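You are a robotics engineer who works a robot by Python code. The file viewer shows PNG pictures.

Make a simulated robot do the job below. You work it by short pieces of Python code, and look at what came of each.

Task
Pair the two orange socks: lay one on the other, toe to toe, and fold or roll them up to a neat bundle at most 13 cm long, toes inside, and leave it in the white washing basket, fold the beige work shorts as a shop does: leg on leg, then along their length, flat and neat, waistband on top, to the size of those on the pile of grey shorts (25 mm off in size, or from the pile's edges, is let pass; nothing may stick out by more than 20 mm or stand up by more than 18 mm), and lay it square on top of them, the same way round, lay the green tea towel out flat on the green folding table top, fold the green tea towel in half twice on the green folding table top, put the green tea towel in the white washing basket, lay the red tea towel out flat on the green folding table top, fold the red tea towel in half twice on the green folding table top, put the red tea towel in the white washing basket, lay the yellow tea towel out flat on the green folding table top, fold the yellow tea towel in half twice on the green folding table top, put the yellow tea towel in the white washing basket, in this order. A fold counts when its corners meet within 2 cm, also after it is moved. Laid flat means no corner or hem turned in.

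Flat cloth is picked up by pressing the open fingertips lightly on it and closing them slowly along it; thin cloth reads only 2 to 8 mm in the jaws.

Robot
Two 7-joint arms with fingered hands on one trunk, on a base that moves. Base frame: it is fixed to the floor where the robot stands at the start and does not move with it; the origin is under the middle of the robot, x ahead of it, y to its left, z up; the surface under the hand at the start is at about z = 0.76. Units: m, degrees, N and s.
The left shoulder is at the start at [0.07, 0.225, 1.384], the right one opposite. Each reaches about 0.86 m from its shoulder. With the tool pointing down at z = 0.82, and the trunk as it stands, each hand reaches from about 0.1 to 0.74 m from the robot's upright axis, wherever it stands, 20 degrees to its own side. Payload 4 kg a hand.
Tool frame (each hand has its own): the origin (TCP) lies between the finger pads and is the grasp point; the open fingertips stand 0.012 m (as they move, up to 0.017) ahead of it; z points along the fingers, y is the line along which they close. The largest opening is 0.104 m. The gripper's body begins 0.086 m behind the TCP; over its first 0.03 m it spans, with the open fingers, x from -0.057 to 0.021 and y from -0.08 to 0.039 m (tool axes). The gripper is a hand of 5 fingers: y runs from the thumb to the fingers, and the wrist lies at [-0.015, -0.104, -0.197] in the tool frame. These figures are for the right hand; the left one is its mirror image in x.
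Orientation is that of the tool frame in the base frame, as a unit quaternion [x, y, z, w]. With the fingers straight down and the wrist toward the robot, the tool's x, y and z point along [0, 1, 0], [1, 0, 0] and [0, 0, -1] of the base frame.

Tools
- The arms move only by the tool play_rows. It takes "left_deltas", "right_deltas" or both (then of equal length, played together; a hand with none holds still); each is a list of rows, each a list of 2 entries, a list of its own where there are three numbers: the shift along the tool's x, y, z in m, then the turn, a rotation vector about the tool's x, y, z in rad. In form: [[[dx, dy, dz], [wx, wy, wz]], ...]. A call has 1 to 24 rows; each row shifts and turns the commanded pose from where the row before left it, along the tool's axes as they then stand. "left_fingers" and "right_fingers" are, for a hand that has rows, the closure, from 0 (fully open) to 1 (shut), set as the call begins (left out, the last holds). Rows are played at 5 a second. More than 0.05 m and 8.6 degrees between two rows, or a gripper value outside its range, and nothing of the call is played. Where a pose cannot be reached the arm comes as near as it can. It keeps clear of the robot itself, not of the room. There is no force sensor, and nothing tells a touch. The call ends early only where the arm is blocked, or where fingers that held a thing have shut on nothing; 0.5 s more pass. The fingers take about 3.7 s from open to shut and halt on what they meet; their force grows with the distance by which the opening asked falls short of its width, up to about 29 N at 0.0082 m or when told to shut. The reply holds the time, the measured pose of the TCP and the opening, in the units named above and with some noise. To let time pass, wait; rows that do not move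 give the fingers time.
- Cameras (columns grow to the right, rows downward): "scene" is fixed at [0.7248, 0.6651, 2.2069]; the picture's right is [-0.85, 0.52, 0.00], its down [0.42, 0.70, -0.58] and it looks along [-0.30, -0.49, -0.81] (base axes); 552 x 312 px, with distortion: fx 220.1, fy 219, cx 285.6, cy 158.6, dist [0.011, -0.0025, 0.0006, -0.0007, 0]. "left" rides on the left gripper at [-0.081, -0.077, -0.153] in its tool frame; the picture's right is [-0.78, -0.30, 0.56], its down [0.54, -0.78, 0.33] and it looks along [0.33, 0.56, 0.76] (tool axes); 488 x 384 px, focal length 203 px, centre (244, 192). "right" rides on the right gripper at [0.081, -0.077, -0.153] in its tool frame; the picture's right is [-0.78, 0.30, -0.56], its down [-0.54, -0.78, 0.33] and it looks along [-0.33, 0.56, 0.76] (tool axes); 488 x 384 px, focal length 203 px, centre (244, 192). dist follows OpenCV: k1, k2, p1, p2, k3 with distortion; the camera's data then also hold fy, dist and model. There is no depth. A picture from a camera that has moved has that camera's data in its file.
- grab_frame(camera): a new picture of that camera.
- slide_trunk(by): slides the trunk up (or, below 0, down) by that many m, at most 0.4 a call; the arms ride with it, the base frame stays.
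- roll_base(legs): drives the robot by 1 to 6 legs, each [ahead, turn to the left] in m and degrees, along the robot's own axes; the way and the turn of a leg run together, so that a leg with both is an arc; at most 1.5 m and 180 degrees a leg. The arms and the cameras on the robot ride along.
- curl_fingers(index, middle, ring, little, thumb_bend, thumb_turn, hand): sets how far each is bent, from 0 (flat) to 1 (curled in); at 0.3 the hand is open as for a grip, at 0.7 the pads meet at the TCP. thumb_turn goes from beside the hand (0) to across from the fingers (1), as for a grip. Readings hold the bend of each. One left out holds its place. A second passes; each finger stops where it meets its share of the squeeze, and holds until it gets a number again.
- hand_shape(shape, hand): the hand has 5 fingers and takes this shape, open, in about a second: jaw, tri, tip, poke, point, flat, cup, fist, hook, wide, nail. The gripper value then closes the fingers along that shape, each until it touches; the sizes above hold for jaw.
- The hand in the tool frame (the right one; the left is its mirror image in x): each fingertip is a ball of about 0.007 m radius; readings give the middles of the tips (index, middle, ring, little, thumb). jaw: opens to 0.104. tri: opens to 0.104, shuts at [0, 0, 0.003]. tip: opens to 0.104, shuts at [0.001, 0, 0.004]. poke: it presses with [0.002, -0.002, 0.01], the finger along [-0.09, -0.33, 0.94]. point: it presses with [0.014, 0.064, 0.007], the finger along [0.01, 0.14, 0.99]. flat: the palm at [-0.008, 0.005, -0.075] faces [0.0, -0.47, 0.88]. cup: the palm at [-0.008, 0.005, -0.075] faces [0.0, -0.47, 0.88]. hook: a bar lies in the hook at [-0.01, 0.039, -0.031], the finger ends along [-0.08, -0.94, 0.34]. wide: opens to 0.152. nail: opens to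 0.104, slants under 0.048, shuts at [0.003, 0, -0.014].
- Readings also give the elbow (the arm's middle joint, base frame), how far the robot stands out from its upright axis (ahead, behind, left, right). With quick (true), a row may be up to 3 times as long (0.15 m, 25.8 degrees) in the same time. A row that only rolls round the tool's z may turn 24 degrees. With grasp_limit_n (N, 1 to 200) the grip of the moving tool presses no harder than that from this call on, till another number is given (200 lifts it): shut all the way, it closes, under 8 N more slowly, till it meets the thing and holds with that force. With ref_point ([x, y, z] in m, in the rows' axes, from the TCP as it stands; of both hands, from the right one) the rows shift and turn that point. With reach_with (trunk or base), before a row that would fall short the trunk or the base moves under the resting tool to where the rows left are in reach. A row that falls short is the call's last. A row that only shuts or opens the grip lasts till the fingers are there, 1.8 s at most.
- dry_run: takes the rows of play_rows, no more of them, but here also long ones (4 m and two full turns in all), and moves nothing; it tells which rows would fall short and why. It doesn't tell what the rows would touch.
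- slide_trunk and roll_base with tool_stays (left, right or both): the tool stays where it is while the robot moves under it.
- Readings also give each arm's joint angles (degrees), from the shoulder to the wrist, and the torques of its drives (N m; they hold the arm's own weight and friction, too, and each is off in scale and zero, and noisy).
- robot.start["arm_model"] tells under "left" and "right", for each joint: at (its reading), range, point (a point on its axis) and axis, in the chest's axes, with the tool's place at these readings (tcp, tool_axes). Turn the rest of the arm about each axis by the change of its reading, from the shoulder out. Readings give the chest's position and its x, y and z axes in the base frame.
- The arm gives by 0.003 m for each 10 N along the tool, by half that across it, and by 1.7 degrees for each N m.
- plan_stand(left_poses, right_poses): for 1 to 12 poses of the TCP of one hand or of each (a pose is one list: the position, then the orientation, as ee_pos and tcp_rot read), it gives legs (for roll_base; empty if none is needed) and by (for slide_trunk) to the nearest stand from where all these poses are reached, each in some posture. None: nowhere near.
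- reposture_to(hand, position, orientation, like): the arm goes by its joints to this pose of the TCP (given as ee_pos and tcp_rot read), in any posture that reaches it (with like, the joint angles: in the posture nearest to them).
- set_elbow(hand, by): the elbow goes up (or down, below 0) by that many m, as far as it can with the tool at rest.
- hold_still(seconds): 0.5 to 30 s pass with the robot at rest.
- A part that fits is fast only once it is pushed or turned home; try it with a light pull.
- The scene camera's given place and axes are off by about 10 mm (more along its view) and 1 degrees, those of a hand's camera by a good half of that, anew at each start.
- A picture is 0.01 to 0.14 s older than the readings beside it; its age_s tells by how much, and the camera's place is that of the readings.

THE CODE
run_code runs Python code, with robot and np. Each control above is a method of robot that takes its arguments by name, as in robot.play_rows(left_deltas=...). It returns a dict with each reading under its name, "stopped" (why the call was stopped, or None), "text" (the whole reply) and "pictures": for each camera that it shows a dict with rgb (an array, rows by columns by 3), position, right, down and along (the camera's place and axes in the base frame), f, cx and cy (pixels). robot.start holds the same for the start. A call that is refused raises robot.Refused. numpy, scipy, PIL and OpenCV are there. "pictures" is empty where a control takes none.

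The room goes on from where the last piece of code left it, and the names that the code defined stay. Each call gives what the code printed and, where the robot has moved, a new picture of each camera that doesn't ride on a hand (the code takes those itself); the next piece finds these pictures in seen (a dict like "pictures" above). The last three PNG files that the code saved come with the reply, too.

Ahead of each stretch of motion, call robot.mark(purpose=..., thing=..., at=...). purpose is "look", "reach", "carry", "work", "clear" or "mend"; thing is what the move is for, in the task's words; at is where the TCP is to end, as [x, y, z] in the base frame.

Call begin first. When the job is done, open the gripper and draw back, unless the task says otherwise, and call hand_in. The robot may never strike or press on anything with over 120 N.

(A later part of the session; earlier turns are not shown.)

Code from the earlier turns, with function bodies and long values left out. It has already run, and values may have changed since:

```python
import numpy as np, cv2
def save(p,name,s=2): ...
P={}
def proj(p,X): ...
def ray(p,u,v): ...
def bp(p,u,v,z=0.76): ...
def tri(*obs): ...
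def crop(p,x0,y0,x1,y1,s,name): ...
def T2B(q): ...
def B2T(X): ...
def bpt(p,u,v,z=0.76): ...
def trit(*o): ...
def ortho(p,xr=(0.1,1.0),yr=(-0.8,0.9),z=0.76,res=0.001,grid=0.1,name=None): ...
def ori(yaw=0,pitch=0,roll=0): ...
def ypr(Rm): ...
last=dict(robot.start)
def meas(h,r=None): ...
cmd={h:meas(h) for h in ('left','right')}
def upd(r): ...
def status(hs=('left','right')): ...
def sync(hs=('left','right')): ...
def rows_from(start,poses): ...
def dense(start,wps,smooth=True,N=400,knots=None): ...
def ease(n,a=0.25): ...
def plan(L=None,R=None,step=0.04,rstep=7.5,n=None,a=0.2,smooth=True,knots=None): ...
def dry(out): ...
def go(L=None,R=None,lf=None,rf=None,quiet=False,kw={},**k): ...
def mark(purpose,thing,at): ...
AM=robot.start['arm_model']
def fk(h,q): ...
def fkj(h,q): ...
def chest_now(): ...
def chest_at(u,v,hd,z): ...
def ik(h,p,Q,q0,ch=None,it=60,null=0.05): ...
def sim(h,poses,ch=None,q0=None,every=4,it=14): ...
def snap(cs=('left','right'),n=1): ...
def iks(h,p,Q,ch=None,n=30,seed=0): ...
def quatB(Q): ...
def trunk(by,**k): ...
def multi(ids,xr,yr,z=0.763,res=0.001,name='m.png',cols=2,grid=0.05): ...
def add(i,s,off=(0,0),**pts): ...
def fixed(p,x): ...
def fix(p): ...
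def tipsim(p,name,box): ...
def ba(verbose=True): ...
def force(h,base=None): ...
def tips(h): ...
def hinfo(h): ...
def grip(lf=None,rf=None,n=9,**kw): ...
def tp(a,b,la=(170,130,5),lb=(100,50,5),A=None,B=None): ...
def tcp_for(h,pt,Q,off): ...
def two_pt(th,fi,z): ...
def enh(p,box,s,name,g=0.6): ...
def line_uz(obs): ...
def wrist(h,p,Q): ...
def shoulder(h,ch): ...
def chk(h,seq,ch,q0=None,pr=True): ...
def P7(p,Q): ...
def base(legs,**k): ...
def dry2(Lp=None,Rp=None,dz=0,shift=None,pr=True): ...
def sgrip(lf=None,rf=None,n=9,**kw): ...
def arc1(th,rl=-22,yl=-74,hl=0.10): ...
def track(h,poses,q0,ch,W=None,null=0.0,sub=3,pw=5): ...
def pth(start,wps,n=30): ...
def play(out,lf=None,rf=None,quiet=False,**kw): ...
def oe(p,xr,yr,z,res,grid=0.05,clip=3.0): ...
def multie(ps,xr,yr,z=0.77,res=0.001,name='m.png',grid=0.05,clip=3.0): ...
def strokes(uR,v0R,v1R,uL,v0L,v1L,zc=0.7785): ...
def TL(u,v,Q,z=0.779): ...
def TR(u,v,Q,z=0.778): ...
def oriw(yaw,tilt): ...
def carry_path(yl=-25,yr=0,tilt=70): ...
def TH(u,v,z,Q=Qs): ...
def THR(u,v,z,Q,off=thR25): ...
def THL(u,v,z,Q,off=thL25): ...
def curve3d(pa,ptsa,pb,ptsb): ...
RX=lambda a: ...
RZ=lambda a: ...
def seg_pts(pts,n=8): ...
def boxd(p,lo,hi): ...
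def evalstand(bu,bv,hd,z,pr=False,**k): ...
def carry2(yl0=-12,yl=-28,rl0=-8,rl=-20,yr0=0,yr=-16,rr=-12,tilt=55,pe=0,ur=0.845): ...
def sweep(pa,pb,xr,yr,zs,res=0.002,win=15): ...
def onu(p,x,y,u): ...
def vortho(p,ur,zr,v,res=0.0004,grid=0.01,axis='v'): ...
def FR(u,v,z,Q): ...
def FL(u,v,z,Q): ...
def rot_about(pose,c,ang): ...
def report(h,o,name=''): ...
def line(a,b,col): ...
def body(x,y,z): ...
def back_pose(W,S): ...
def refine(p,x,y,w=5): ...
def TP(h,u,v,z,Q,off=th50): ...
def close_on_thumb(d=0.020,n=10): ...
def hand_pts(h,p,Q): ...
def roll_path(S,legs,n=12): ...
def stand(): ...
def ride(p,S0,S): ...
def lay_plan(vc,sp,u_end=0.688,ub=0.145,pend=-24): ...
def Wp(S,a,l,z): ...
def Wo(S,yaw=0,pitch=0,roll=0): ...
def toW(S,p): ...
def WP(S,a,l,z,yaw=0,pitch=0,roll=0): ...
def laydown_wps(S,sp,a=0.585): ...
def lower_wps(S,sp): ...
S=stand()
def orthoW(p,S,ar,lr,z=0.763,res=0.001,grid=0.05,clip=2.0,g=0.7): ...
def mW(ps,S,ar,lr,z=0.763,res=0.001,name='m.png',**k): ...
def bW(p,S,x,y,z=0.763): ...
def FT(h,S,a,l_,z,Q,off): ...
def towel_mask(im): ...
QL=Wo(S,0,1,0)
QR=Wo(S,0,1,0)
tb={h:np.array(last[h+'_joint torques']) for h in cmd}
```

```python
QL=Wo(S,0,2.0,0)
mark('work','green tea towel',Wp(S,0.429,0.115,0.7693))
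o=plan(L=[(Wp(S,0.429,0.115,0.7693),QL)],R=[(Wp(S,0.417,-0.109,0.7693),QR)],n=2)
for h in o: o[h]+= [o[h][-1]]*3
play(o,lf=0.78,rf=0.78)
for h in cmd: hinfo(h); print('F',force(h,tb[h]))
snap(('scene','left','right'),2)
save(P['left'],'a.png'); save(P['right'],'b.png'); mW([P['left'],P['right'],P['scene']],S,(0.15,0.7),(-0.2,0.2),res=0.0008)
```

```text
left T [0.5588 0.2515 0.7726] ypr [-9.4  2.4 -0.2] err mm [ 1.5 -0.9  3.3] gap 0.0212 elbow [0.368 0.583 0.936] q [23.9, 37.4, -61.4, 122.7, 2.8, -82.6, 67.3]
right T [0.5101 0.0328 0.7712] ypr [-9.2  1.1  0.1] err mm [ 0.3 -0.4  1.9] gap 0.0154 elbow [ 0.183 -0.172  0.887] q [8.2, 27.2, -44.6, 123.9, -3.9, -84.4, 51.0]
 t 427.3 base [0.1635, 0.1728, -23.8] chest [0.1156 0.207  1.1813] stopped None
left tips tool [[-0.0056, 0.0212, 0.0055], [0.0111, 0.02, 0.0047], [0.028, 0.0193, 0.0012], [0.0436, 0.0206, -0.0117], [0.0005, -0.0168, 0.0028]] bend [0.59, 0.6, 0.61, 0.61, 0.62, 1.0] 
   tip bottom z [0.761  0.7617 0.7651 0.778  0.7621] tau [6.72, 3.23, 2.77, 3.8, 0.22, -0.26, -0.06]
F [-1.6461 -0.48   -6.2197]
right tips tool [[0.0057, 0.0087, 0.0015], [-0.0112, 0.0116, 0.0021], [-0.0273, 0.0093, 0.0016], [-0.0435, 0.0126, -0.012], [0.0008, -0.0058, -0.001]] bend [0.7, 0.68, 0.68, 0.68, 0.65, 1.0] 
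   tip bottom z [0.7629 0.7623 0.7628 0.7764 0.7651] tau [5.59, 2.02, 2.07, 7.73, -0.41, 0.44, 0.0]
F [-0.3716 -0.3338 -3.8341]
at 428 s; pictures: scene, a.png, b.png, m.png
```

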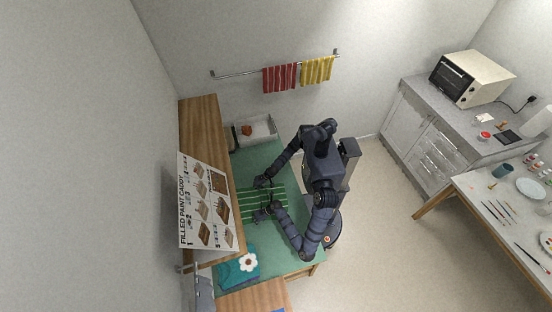

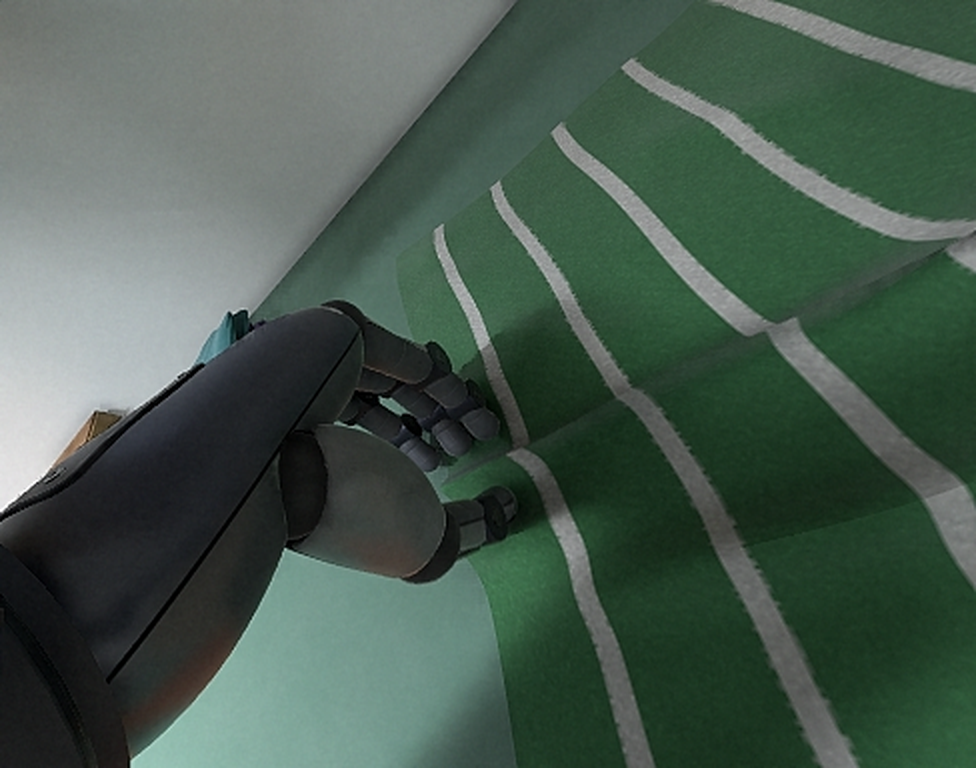

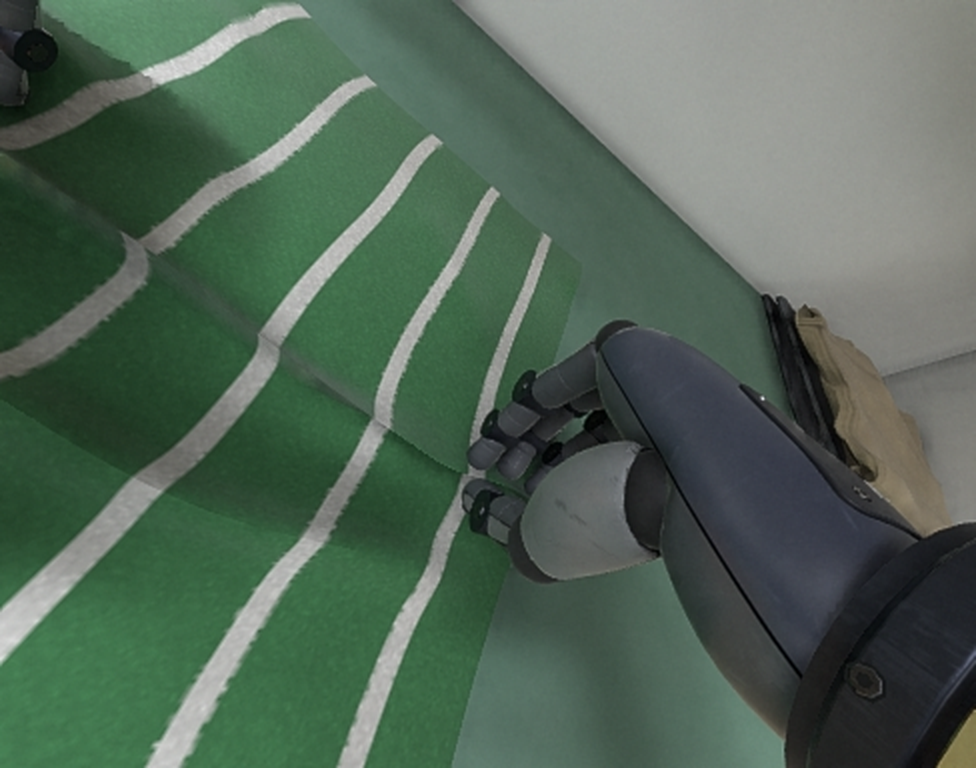

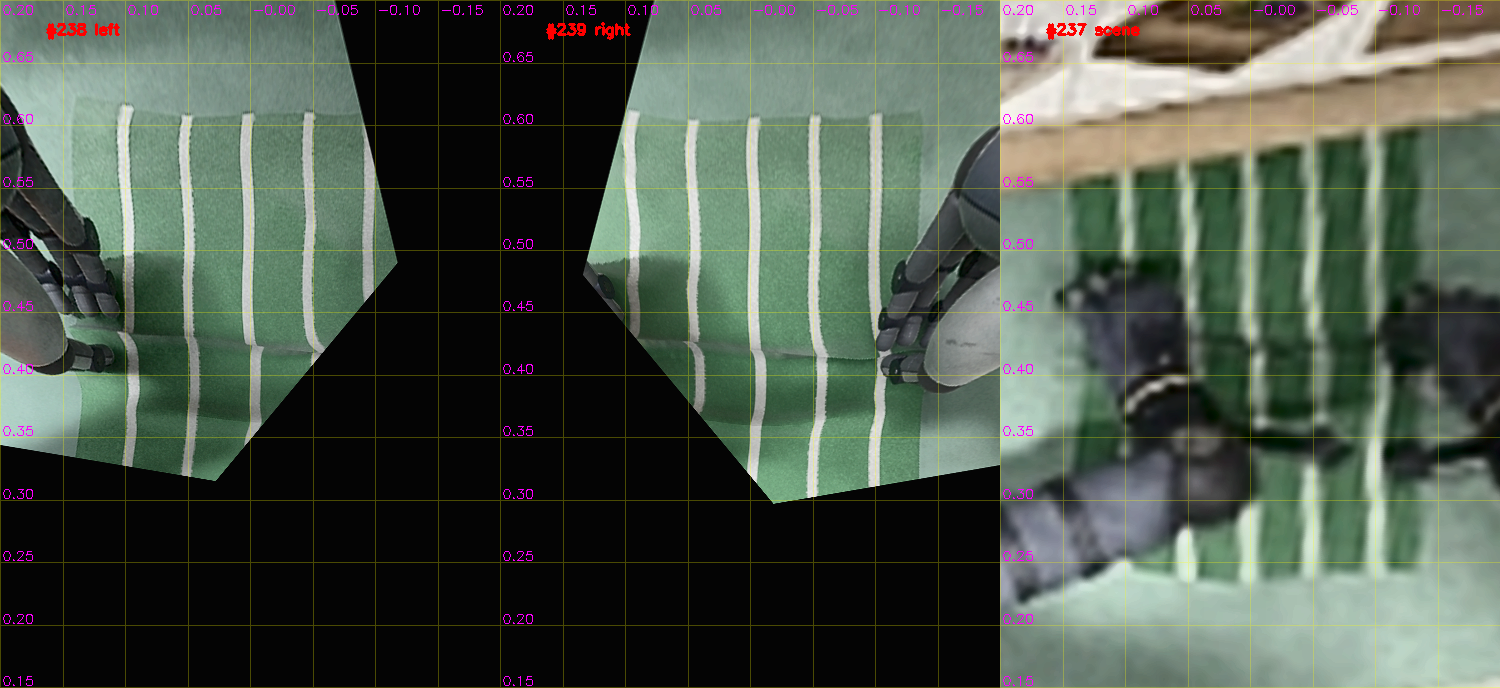

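```python
sgrip(1.0,1.0,n=6)
status()
for h in cmd: hinfo(h); print('F',force(h,tb[h]))
snap(('scene','left','right'),2)
save(P['left'],'a.png'); save(P['right'],'b.png'); mW([P['left'],P['right'],P['scene']],S,(0.15,0.7),(-0.2,0.2),res=0.0008)
```

```text
left T [0.5564 0.2515 0.7725] ypr [-9.4  2.3 -0.1] err mm [-0.9 -0.9  3.2] gap 0.0 elbow [0.367 0.583 0.935] q [23.8, 37.4, -61.5, 122.8, 2.8, -82.8, 67.3]
right T [0.5108 0.0325 0.7741] ypr [-9.3  1.6  0.1] err mm [ 1.  -0.7  4.8] gap 0.0 elbow [ 0.184 -0.172  0.887] q [8.3, 27.2, -44.4, 124.1, -4.1, -84.5, 51.0]
 t 430.4 base [0.1634, 0.1728, -23.8] chest [0.1145 0.2071 1.1812] stopped None
left tips tool [[-0.0073, 0.0024, 0.0038], [0.0129, 0.0005, 0.0042], [0.0285, -0.0002, -0.0003], [0.0429, 0.0022, -0.012], [0.0004, -0.0101, 0.0035]] bend [0.7, 0.71, 0.72, 0.72, 0.69, 1.0] 
   tip bottom z [0.7618 0.7613 0.7657 0.7775 0.7616] tau [8.27, 4.39, 3.95, 3.29, -0.49, 0.02, 0.04]
F [ 1.5029  0.6861 -5.5027]
right tips tool [[0.0069, 0.0062, 0.0051], [-0.0083, 0.0054, 0.0038], [-0.0276, -0.0001, 0.0], [-0.0423, 0.0022, -0.0116], [0.0, -0.0057, 0.0012]] bend [0.69, 0.7, 0.72, 0.71, 0.69, 1.0] 
   tip bottom z [0.7622 0.7634 0.7671 0.7787 0.7657] tau [2.89, 1.69, 0.52, 4.88, 0.62, -0.25, -0.15]
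F [  1.0411   1.7069 -12.8239]
at 430 s; pictures: scene, a.png, b.png, m.png
```

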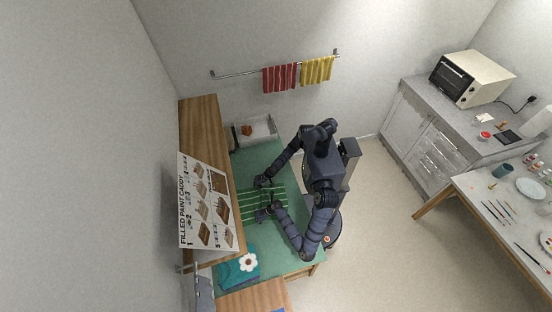

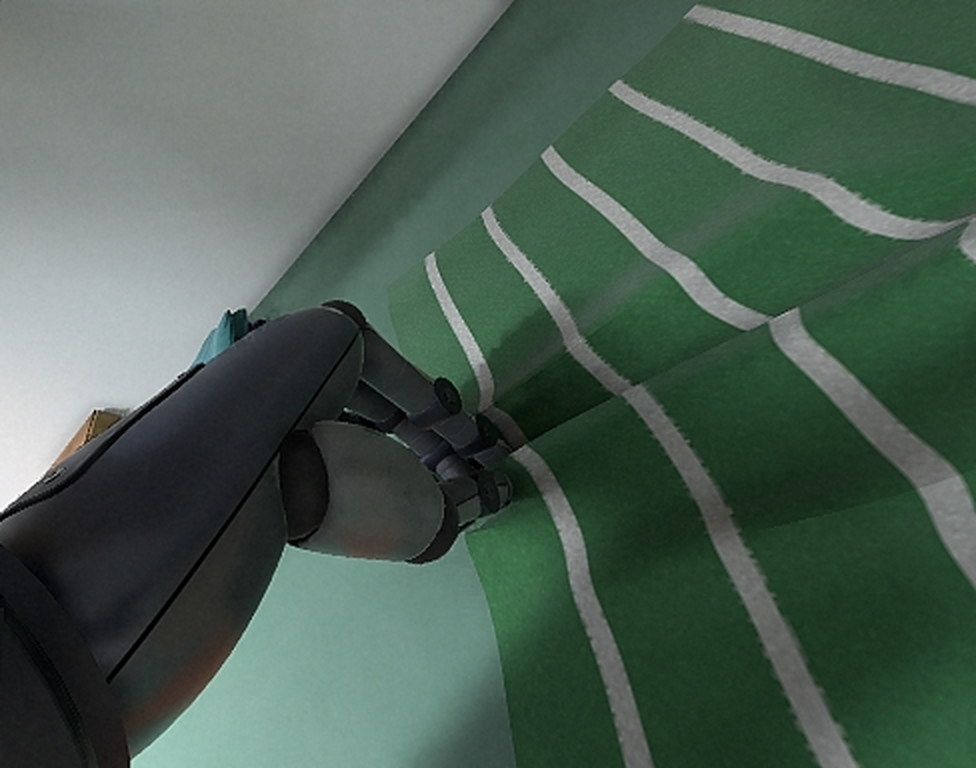

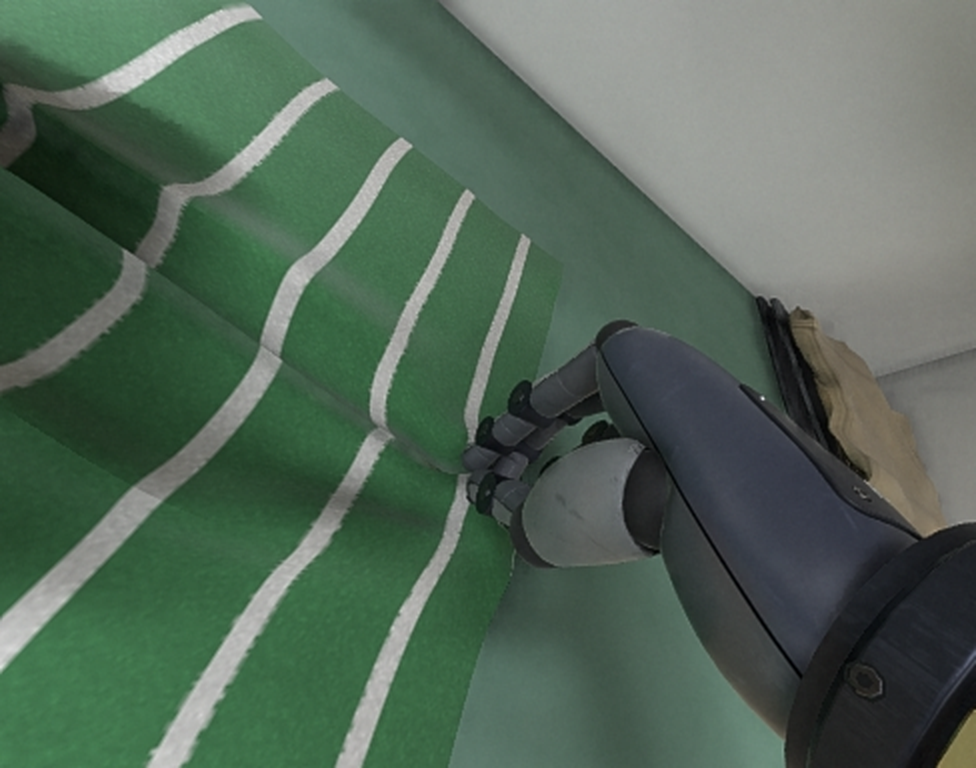

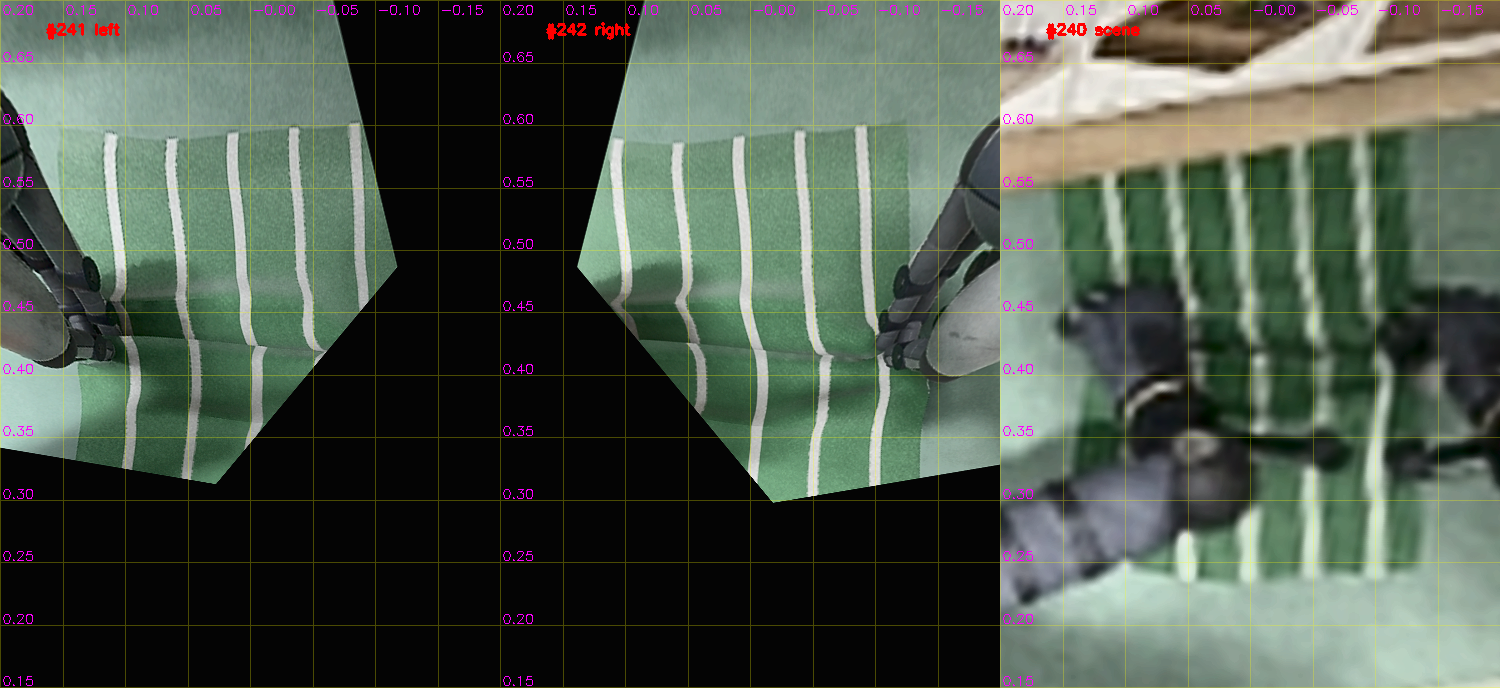

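```python
mark('work','green tea towel',Wp(S,0.435,0.113,0.81))
go(L=[(Wp(S,0.431,0.114,0.808),QL)],R=[(Wp(S,0.423,-0.110,0.808),QR)],n=4)
for h in cmd: hinfo(h)
snap(('scene','left','right'),2)
save(P['left'],'a.png'); save(P['right'],'b.png'); mW([P['left'],P['right'],P['scene']],S,(0.15,0.7),(-0.2,0.2),res=0.0008)
```

```text
left T [0.5591 0.2503 0.8082] ypr [-9.4  2.1 -0.1] err mm [-0.  -0.9  0.2] gap 0.0 elbow [0.382 0.58  0.943] q [27.3, 37.3, -60.1, 127.0, 6.9, -88.5, 66.3]
right T [0.5159 0.0321 0.8086] ypr [-9.1  1.1  0.1] err mm [0.3 0.8 0.6] gap 0.0 elbow [ 0.202 -0.169  0.888] q [11.6, 26.1, -42.7, 127.8, -0.6, -91.1, 48.7]
 t 431.4 base [0.1634, 0.1728, -23.8] chest [0.1159 0.2073 1.1809] stopped None
left tips tool [[-0.0075, 0.0047, 0.0052], [0.0101, -0.0006, 0.0026], [0.0285, -0.0002, -0.0003], [0.0429, 0.0022, -0.012], [-0.001, -0.0077, 0.0033]] bend [0.69, 0.72, 0.72, 0.72, 0.7, 1.0] 
   tip bottom z [0.7962 0.7986 0.8014 0.8132 0.7976] tau [10.49, 3.76, 5.31, 4.21, -0.99, 0.05, -0.01]
right tips tool [[0.0069, 0.0049, 0.0039], [-0.0113, 0.0063, 0.0037], [-0.0276, -0.0001, 0.0], [-0.0423, 0.0022, -0.0116], [-0.0006, -0.003, 0.0011]] bend [0.7, 0.7, 0.72, 0.71, 0.7, 1.0] 
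   tip bottom z [0.7978 0.798  0.8016 0.8132 0.8004] tau [7.66, 1.85, 3.08, 7.46, -0.91, 0.14, -0.19]
at 432 s; pictures: scene, a.png, b.png, m.png
```

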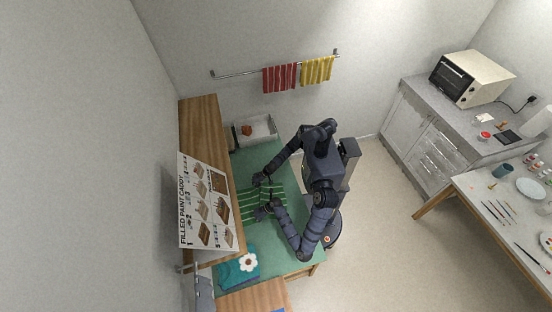

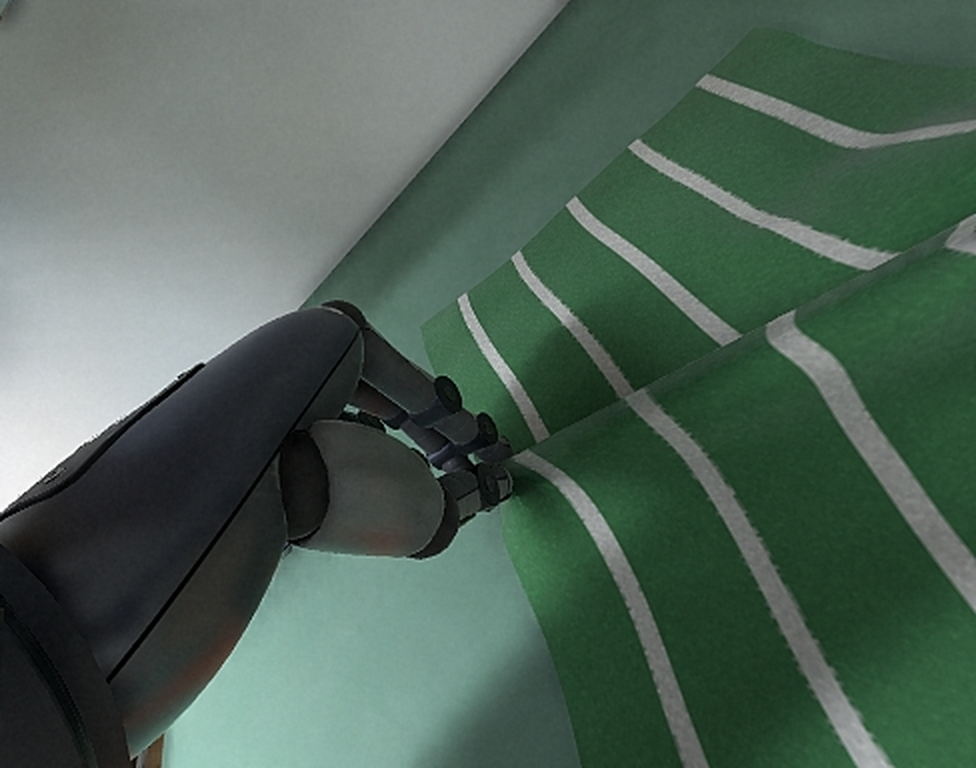

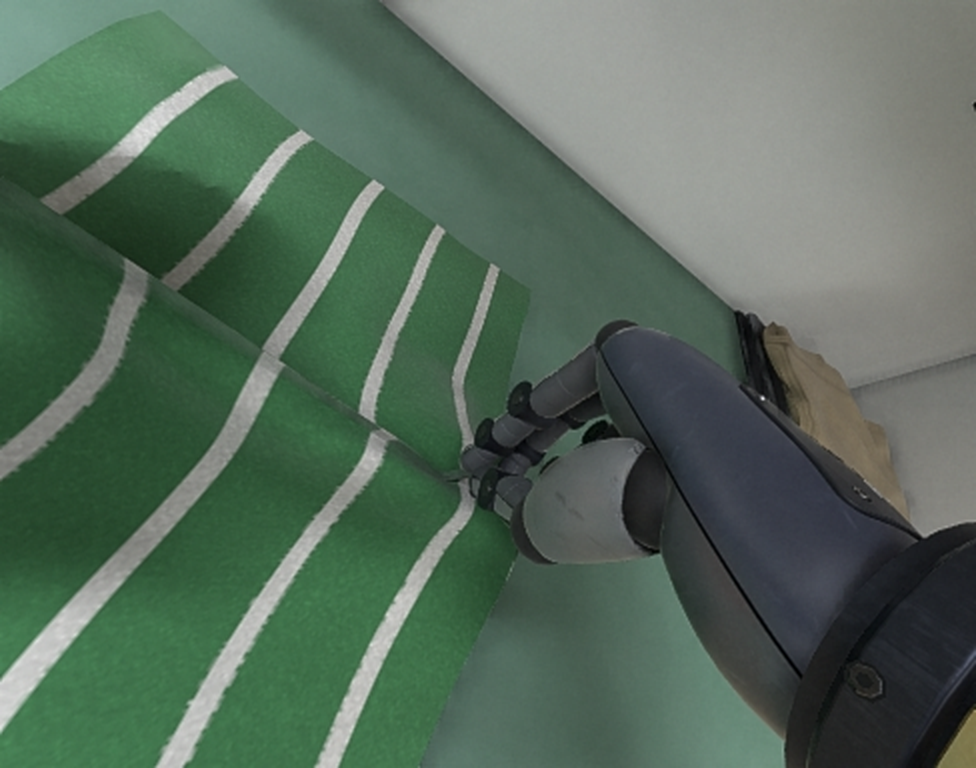

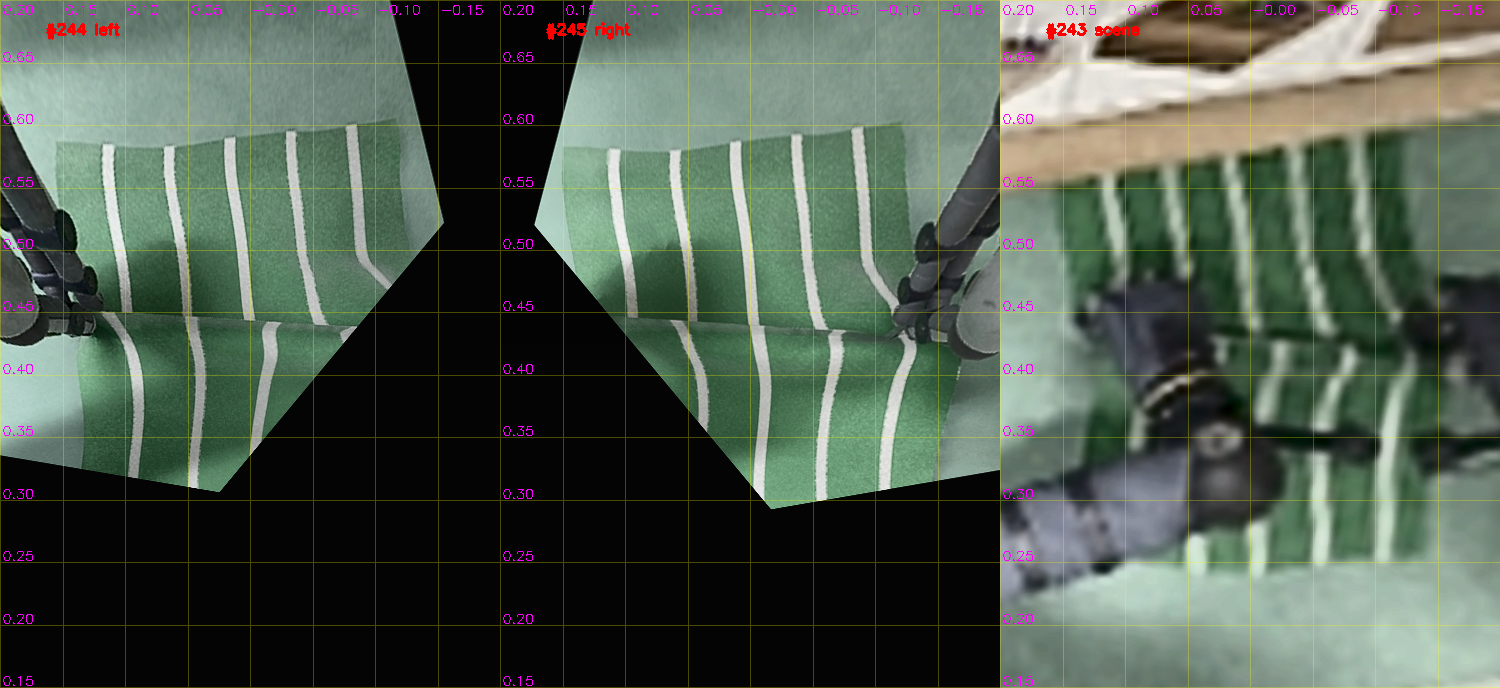

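```python
def pair(S,a,l,z,psi,sp,pitch=1,toe=0,roll=0,pl=None):
    "both hands about a centre; toe>0 turns the fingers inward; roll>0 leans the wrists outward"
    e=RZ(psi)@np.array([0,sp/2,0])
    return (WP(S,a+e[0],l+e[1],z,psi-toe,pitch if pl is None else pl,-roll), WP(S,a-e[0],l-e[1],z,psi+toe,pitch,roll))
def split(ws): return [w[0] for w in ws],[w[1] for w in ws]
def test2(ws,start=None,q0=None,ch=None,name='',n=40):
    Lw,Rw=split(ws); res={}
    for h,w in (('left',Lw),('right',Rw)):
        o=track(h,pth(cmd[h] if start is None else start[h],w,n),last[h+'_joint angles'] if q0 is None else q0[h],ch or chest_now()); report(h,o,name); res[h]=o
    return res
print({h:AM[h]['range'] for h in AM})
for psi,Ea,El in ((-45,0.50,-0.07),(-45,0.54,-0.07),(-45,0.54,-0.12),(-35,0.54,-0.06)):
    d=RZ(psi)@np.array([1,0,0])
    ws=[pair(S,0.47,-0.02,0.90,-5,0.224,4),pair(S,Ea+0.01*d[0],El+0.01*d[1],0.985,psi,0.224,8),pair(S,Ea-0.1*d[0],El-0.1*d[1],0.875,psi,0.224,8),pair(S,Ea-0.205*d[0],El-0.205*d[1],0.778,psi,0.224,10)]
    print(psi,Ea,El); r1=test2(ws)
    M=np.array([Ea,El,0])-0.103*d
    st={h:w for h,w in zip(('left','right'),ws[-1])}
    p2=psi+90; d2=RZ(p2)@np.array([1,0,0])
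    ws2=[pair(S,M[0],M[1],0.82,0,0.23,1),pair(S,M[0],M[1],0.772,p2,0.17,1,10,5),pair(S,M[0]+0.04*d2[0],M[1]+0.04*d2[1],0.91,p2,0.17,3,10,5),pair(S,M[0]-0.09*d2[0],M[1]-0.09*d2[1],0.78,p2,0.17,8,10,5)]
    r2=test2(ws2,st,{h:r1[h][-1][0] for h in r1},name='f2')
```

```text
{'left': [[-66.0, 170.0], [-23.0, 147.0], [-147.0, 147.0], [2.0, 144.0], [-164.0, 164.0], [-115.0, 115.0], [-172.0, 172.0]], 'right': [[-66.0, 170.0], [-23.0, 147.0], [-147.0, 147.0], [2.0, 144.0], [-164.0, 164.0], [-115.0, 115.0], [-172.0, 172.0]]}
-45 0.5 -0.07
    l err 0.000 mg 16(j4) q_end [18, 56, -50, 119, 41, -38, 10] elb [0.33 0.67 1.  ] wr [0.5  0.41 0.95] | tow 0.813 shelf 0.006 bask 0.688 zmin 0.95
    r err 0.067 mg 1(j2) q_end [-22, -12, -56, 111, -74, -102, 78] elb [0.06 0.08 0.88] wr [0.29 0.26 0.95] | tow 0.459 shelf 0.210 bask 0.223 zmin 0.87
   f2 l err 0.033 mg 1(j6) q_end [-13, -3, -59, 117, -60, -100, 76] elb [0.15 0.39 0.86] wr [0.28 0.13 0.96] | tow 0.727 shelf 0.235 bask 0.528 zmin 0.85
   f2 r err 0.000 mg 13(j2) q_end [2, 26, -15, 115, 53, -70, -30] elb [ 0.15 -0.17  0.88] wr [ 0.45 -0.1   0.96] | tow 0.466 shelf 0.098 bask 0.235 zmin 0.85
-45 0.54 -0.07
    l err 0.000 mg 16(j4) q_end [23, 52, -49, 112, 48, -39, 3] elb [0.35 0.65 0.99] wr [0.54 0.4  0.95] | tow 0.808 shelf 0.000 bask 0.688 zmin 0.95
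    r err 0.061 mg 1(j6) q_end [-16, -14, -52, 109, -71, -101, 75] elb [0.09 0.08 0.87] wr [0.33 0.26 0.95] | tow 0.459 shelf 0.172 bask 0.223 zmin 0.87
   f2 l err 0.034 mg 1(j6) q_end [-5, -3, -57, 114, -53, -102, 76] elb [0.2  0.39 0.85] wr [0.32 0.12 0.96] | tow 0.721 shelf 0.205 bask 0.521 zmin 0.85
   f2 r err 0.000 mg 11(j2) q_end [8, 22, -14, 108, 53, -73, -33] elb [ 0.19 -0.15  0.88] wr [ 0.49 -0.1   0.96] | tow 0.482 shelf 0.073 bask 0.244 zmin 0.85
-45 0.54 -0.12
    l err 0.000 mg 16(j4) q_end [26, 45, -53, 112, 39, -44, 11] elb [0.37 0.62 0.97] wr [0.53 0.35 0.95] | tow 0.760 shelf 0.000 bask 0.648 zmin 0.95
    r err 0.065 mg 1(j6) q_end [-20, -10, -48, 117, -69, -97, 71] elb [0.07 0.06 0.87] wr [0.33 0.21 0.95] | tow 0.460 shelf 0.180 bask 0.224 zmin 0.86
   f2 l err 0.031 mg 1(j6) q_end [-3, -10, -60, 105, -55, -103, 78] elb [0.2  0.35 0.86] wr [0.31 0.07 0.96] | tow 0.672 shelf 0.212 bask 0.473 zmin 0.86
   f2 r err 0.000 mg 15(j2) q_end [6, 26, -9, 106, 60, -74, -38] elb [ 0.18 -0.18  0.89] wr [ 0.48 -0.15  0.96] | tow 0.453 shelf 0.077 bask 0.221 zmin 0.85
-35 0.54 -0.06
    l err 0.000 mg 16(j4) q_end [16, 54, -50, 122, 25, -44, 28] elb [0.33 0.66 0.98] wr [0.48 0.39 0.95] | tow 0.819 shelf 0.000 bask 0.688 zmin 0.95
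    r err 0.058 mg 1(j6) q_end [-17, -4, -54, 118, -64, -98, 69] elb [0.07 0.03 0.86] wr [0.31 0.21 0.95] | tow 0.459 shelf 0.174 bask 0.223 zmin 0.86
   f2 l err 0.033 mg 1(j6) q_end [-10, -14, -55, 106, -64, -103, 81] elb [0.16 0.33 0.87] wr [0.32 0.08 0.96] | tow 0.676 shelf 0.217 bask 0.477 zmin 0.86
   f2 r err 0.000 mg 16(j4) q_end [14, 26, -19, 101, 63, -74, -41] elb [ 0.22 -0.18  0.9 ] wr [ 0.52 -0.12  0.96] | tow 0.451 shelf 0.068 bask 0.215 zmin 0.85
at 432 s; pictures: none, as the robot has not moved
```

```python
def anti(S,an,af,l,z,th=0,pn=1,pf=1,near='left'):
    "hands on a line ahead (turned by th), closing sideways; near hand at an, far hand at af"
    am=(an+af)/2; e=RZ(th)@np.array([(af-an)/2,0,0]); N=(am-e[0],l-e[1]); F=(am+e[0],l+e[1])
    if near=='left': return (WP(S,N[0],N[1],z,th-90,pn),WP(S,F[0],F[1],z,th+90,pf))
    return (WP(S,F[0],F[1],z,th-90,pf),WP(S,N[0],N[1],z,th+90,pn))
for dz in (0.05,0.09,0.13):
    c,C=chest_now(); ch=(c+[0,0,dz],C); st={h:(cmd[h][0]+[0,0,dz],cmd[h][1]) for h in cmd}
    ws=[pair(S,0.495,0,0.985,0,0.226,4),pair(S,0.39,0,0.875,0,0.226,8),pair(S,0.288,0,0.778,0,0.226,14)]
    print('dz',dz); r1=test2(ws,st,None,ch,'f1')
    st={h:w for h,w in zip(('left','right'),ws[-1])}
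    ws2=[pair(S,0.30,0,0.84,0,0.25,5,10),(WP(S,0.31,0.07,0.83,-55,1),WP(S,0.43,-0.06,0.83,50,1)),anti(S,0.305,0.47,0,0.80),anti(S,0.305,0.47,0,0.77)]
    r2=test2(ws2,st,{h:r1[h][-1][0] for h in r1},ch,'to2')
    st={h:w for h,w in zip(('left','right'),ws2[-1])}
    ws3=[anti(S,0.305,0.47,-0.05,0.91),anti(S,0.305,0.47,0.015,0.84,0,8,-6),anti(S,0.305,0.47,0.08,0.778,0,14,-12)]
    r3=test2(ws3,st,{h:r2[h][-1][0] for h in r1},ch,'f2')
```

```text
dz 0.05
   f1 l err 0.000 mg 8(j4) q_end [5, 43, -81, 129, -40, -83, 87] elb [0.28 0.62 0.98] wr [0.27 0.31 0.94] | tow 0.859 shelf 0.127 bask 0.703 zmin 0.94
   f1 r err 0.000 mg 7(j4) q_end [-16, 37, -58, 129, -44, -71, 74] elb [ 0.06 -0.2   0.96] wr [0.23 0.06 0.94] | tow 0.408 shelf 0.167 bask 0.234 zmin 0.94
   to2 l err 0.001 mg 1(j4) q_end [51, 36, -99, 114, 51, -38, -6] elb [0.46 0.56 1.05] wr [0.45 0.26 0.97] | tow 0.853 shelf 0.196 bask 0.659 zmin 0.96
   to2 r err 0.000 mg 1(j4) q_end [43, 24, -68, 83, 76, -55, -47] elb [ 0.34 -0.18  1.01] wr [0.58 0.02 0.97] | tow 0.345 shelf 0.176 bask 0.206 zmin 0.96
   f2 l err 0.000 mg 17(j4) q_end [53, 54, -105, 114, 93, -17, -55] elb [0.42 0.65 1.1 ] wr [0.47 0.38 0.94] | tow 0.798 shelf 0.147 bask 0.646 zmin 0.94
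   f2 r err 0.000 mg 30(j2) q_end [51, 7, -76, 74, 64, -64, -30] elb [ 0.4  -0.09  1.03] wr [0.6  0.15 0.99] | tow 0.349 shelf 0.088 bask 0.259 zmin 0.98
dz 0.09
   f1 l err 0.000 mg 13(j4) q_end [2, 41, -79, 122, -42, -77, 91] elb [0.27 0.62 1.01] wr [0.27 0.31 0.94] | tow 0.859 shelf 0.127 bask 0.703 zmin 0.94
   f1 r err 0.000 mg 13(j4) q_end [-18, 34, -56, 122, -47, -64, 77] elb [ 0.05 -0.18  1.  ] wr [0.23 0.06 0.94] | tow 0.409 shelf 0.168 bask 0.255 zmin 0.94
   to2 l err 0.000 mg 8(j4) q_end [53, 33, -106, 107, 49, -30, -4] elb [0.47 0.55 1.09] wr [0.45 0.26 0.97] | tow 0.853 shelf 0.173 bask 0.659 zmin 0.96
   to2 r err 0.000 mg 8(j4) q_end [44, 23, -74, 76, 80, -49, -52] elb [ 0.35 -0.17  1.05] wr [0.58 0.02 0.97] | tow 0.341 shelf 0.176 bask 0.236 zmin 0.96
   f2 l err 0.001 mg 1(j3) q_end [78, 36, -146, 107, 76, 14, -23] elb [0.51 0.56 1.2 ] wr [0.47 0.38 0.94] | tow 0.798 shelf 0.125 bask 0.646 zmin 0.94
   f2 r err 0.000 mg 29(j2) q_end [51, 6, -81, 67, 66, -57, -33] elb [ 0.4  -0.08  1.07] wr [0.6  0.15 0.99] | tow 0.346 shelf 0.088 bask 0.291 zmin 0.98
dz 0.13
   f1 l err 0.000 mg 18(j4) q_end [0, 39, -78, 113, -45, -72, 94] elb [0.26 0.61 1.04] wr [0.27 0.31 0.94] | tow 0.859 shelf 0.127 bask 0.703 zmin 0.94
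   f1 r err 0.000 mg 17(j4) q_end [-19, 32, -54, 113, -50, -58, 81] elb [ 0.04 -0.17  1.03] wr [0.23 0.06 0.94] | tow 0.411 shelf 0.168 bask 0.279 zmin 0.94
   to2 l err 0.000 mg 15(j4) q_end [55, 29, -115, 100, 45, -22, 1] elb [0.48 0.52 1.13] wr [0.45 0.26 0.97] | tow 0.853 shelf 0.153 bask 0.659 zmin 0.96
   to2 r err 0.000 mg 15(j4) q_end [44, 20, -80, 68, 86, -43, -59] elb [ 0.36 -0.16  1.09] wr [0.58 0.02 0.97] | tow 0.343 shelf 0.176 bask 0.268 zmin 0.96
   f2 l err 0.000 mg 10(j3) q_end [67, 38, -137, 100, 54, 11, -6] elb [0.49 0.57 1.19] wr [0.47 0.38 0.94] | tow 0.798 shelf 0.124 bask 0.646 zmin 0.94
   f2 r err 0.000 mg 26(j2) q_end [51, 3, -87, 59, 71, -50, -37] elb [ 0.4  -0.07  1.1 ] wr [0.6  0.15 0.99] | tow 0.347 shelf 0.088 bask 0.328 zmin 0.98
at 432 s; pictures: none, as the robot has not moved
```

```python
mark('work','green tea towel',Wp(S,0.505,0.113,0.988))
trunk(0.05)
Lw,Rw=split([pair(S,0.465,0.002,0.93,0,0.225,3),pair(S,0.505,0.002,0.988,0,0.226,4)])
go(L=Lw,R=Rw,step=0.022)
snap(('scene','left','right'),3)
save(P['left'],'a.png'); save(P['right'],'b.png'); enh(P['scene'],(200,150,330,260),8,'c.png',0.8)
```

```text
left T [0.5589 0.2502 0.8577] ypr [-9.4  2.  -0.1] err mm [0. 0. 0.] gap 0.0 elbow [0.382 0.58  0.993] q [27.2, 37.3, -60.1, 127.0, 6.9, -88.4, 66.3]
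right T [0.5163 0.0317 0.8576] ypr [-9.1  1.1  0.1] err mm [0. 0. 0.] gap 0.0 elbow [ 0.202 -0.17   0.939] q [11.8, 26.3, -42.9, 127.6, -0.6, -91.0, 49.0]
 t 433.0 base [0.1634, 0.1728, -23.8] chest [0.116  0.2071 1.2311] stopped None
left T [0.6324 0.2399 0.9885] ypr [-8.9  3.8  0.1] err mm [ 0.1 -0.4  0.5] gap 0.0 elbow [0.457 0.542 1.036] q [45.2, 31.5, -49.5, 124.1, 23.7, -101.1, 57.8]
right T [0.5963 0.0181 0.9883] ypr [-8.9  3.6  0.2] err mm [-0.1  0.9  0.3] gap 0.0 elbow [ 0.318 -0.149  0.974] q [32.9, 18.5, -34.2, 123.9, 11.4, -106.3, 40.3]
 t 435.3 base [0.1634, 0.1728, -23.8] chest [0.1158 0.2071 1.2305] stopped None
at 436 s; pictures: scene, a.png, b.png, c.png
```

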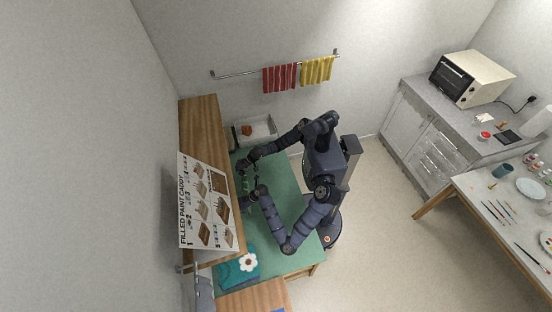

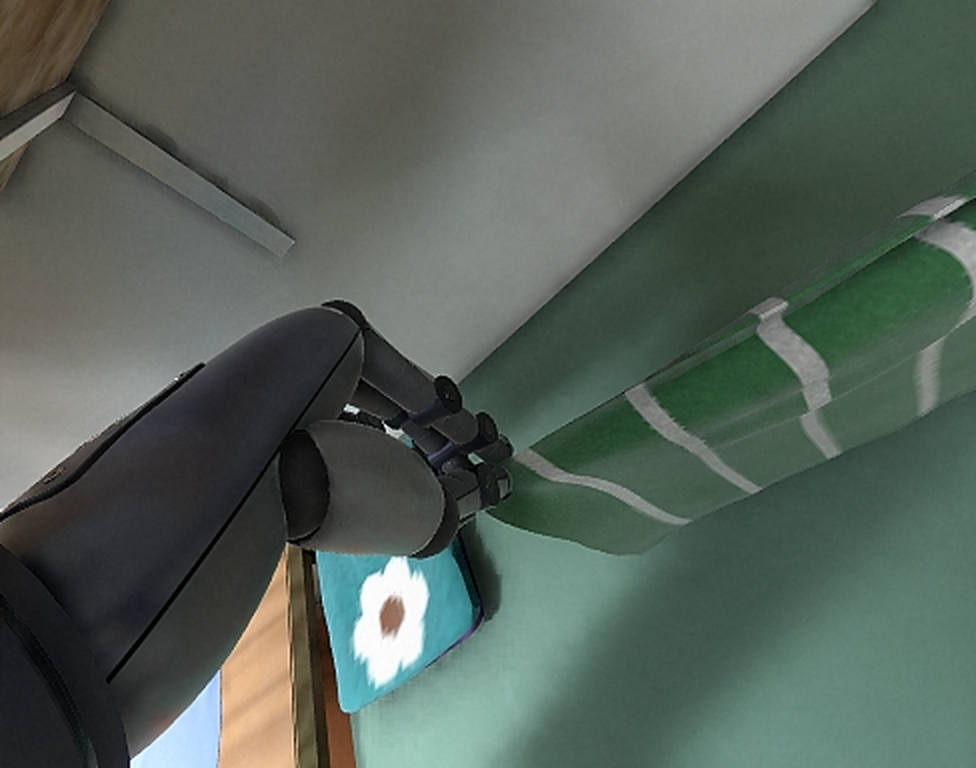

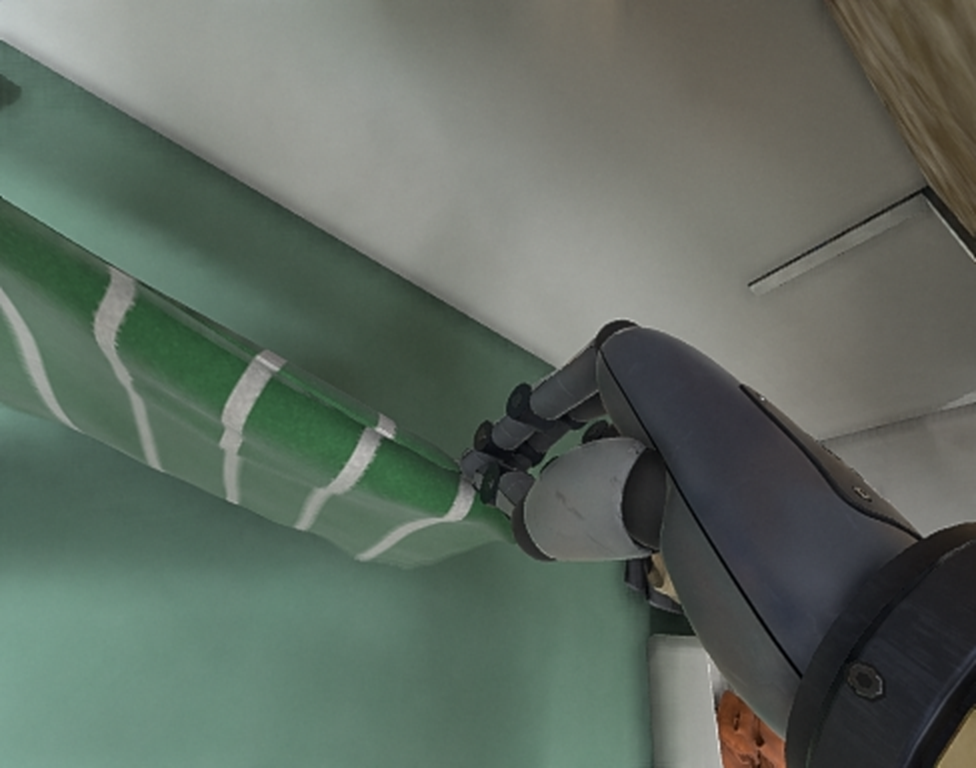

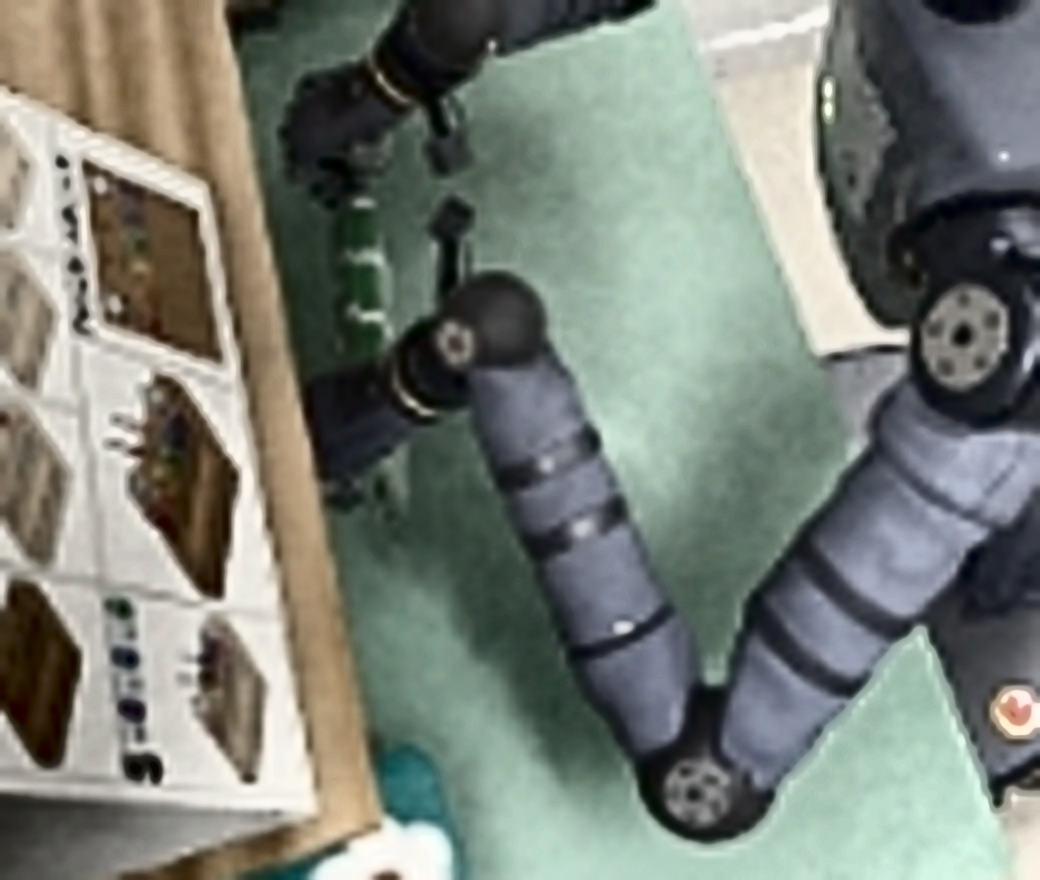

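```python
for (xl,yl),(xr,yr) in [((687,521),(77,428)),((757,491),(160,468)),((838,455),(233,502)),((925,413),(301,528))]:
    X,e=trit((P['left'],xl/2,yl/2),(P['right'],xr/2,yr/2)); print(toW(S,X),e)
```

```text
[0.4946 0.0786 0.7769] [0.0013, 0.0013]
[0.4946 0.0258 0.7721] [0.0016, 0.0016]
[ 0.4925 -0.0274  0.7815] [0.0018, 0.0018]
[ 0.4955 -0.0799  0.7787] [0.0011, 0.0011]
at 436 s; pictures: none, as the robot has not moved
```

```python
snap(('scene','left','right'),6)
enh(P['left'],(220,170,488,300),5,'a.png',0.7); enh(P['right'],(0,170,280,310),5,'b.png',0.7); enh(P['scene'],(232,165,265,222),16,'c.png',0.7)
```

```text
at 437 s; pictures: a.png, b.png, c.png
```

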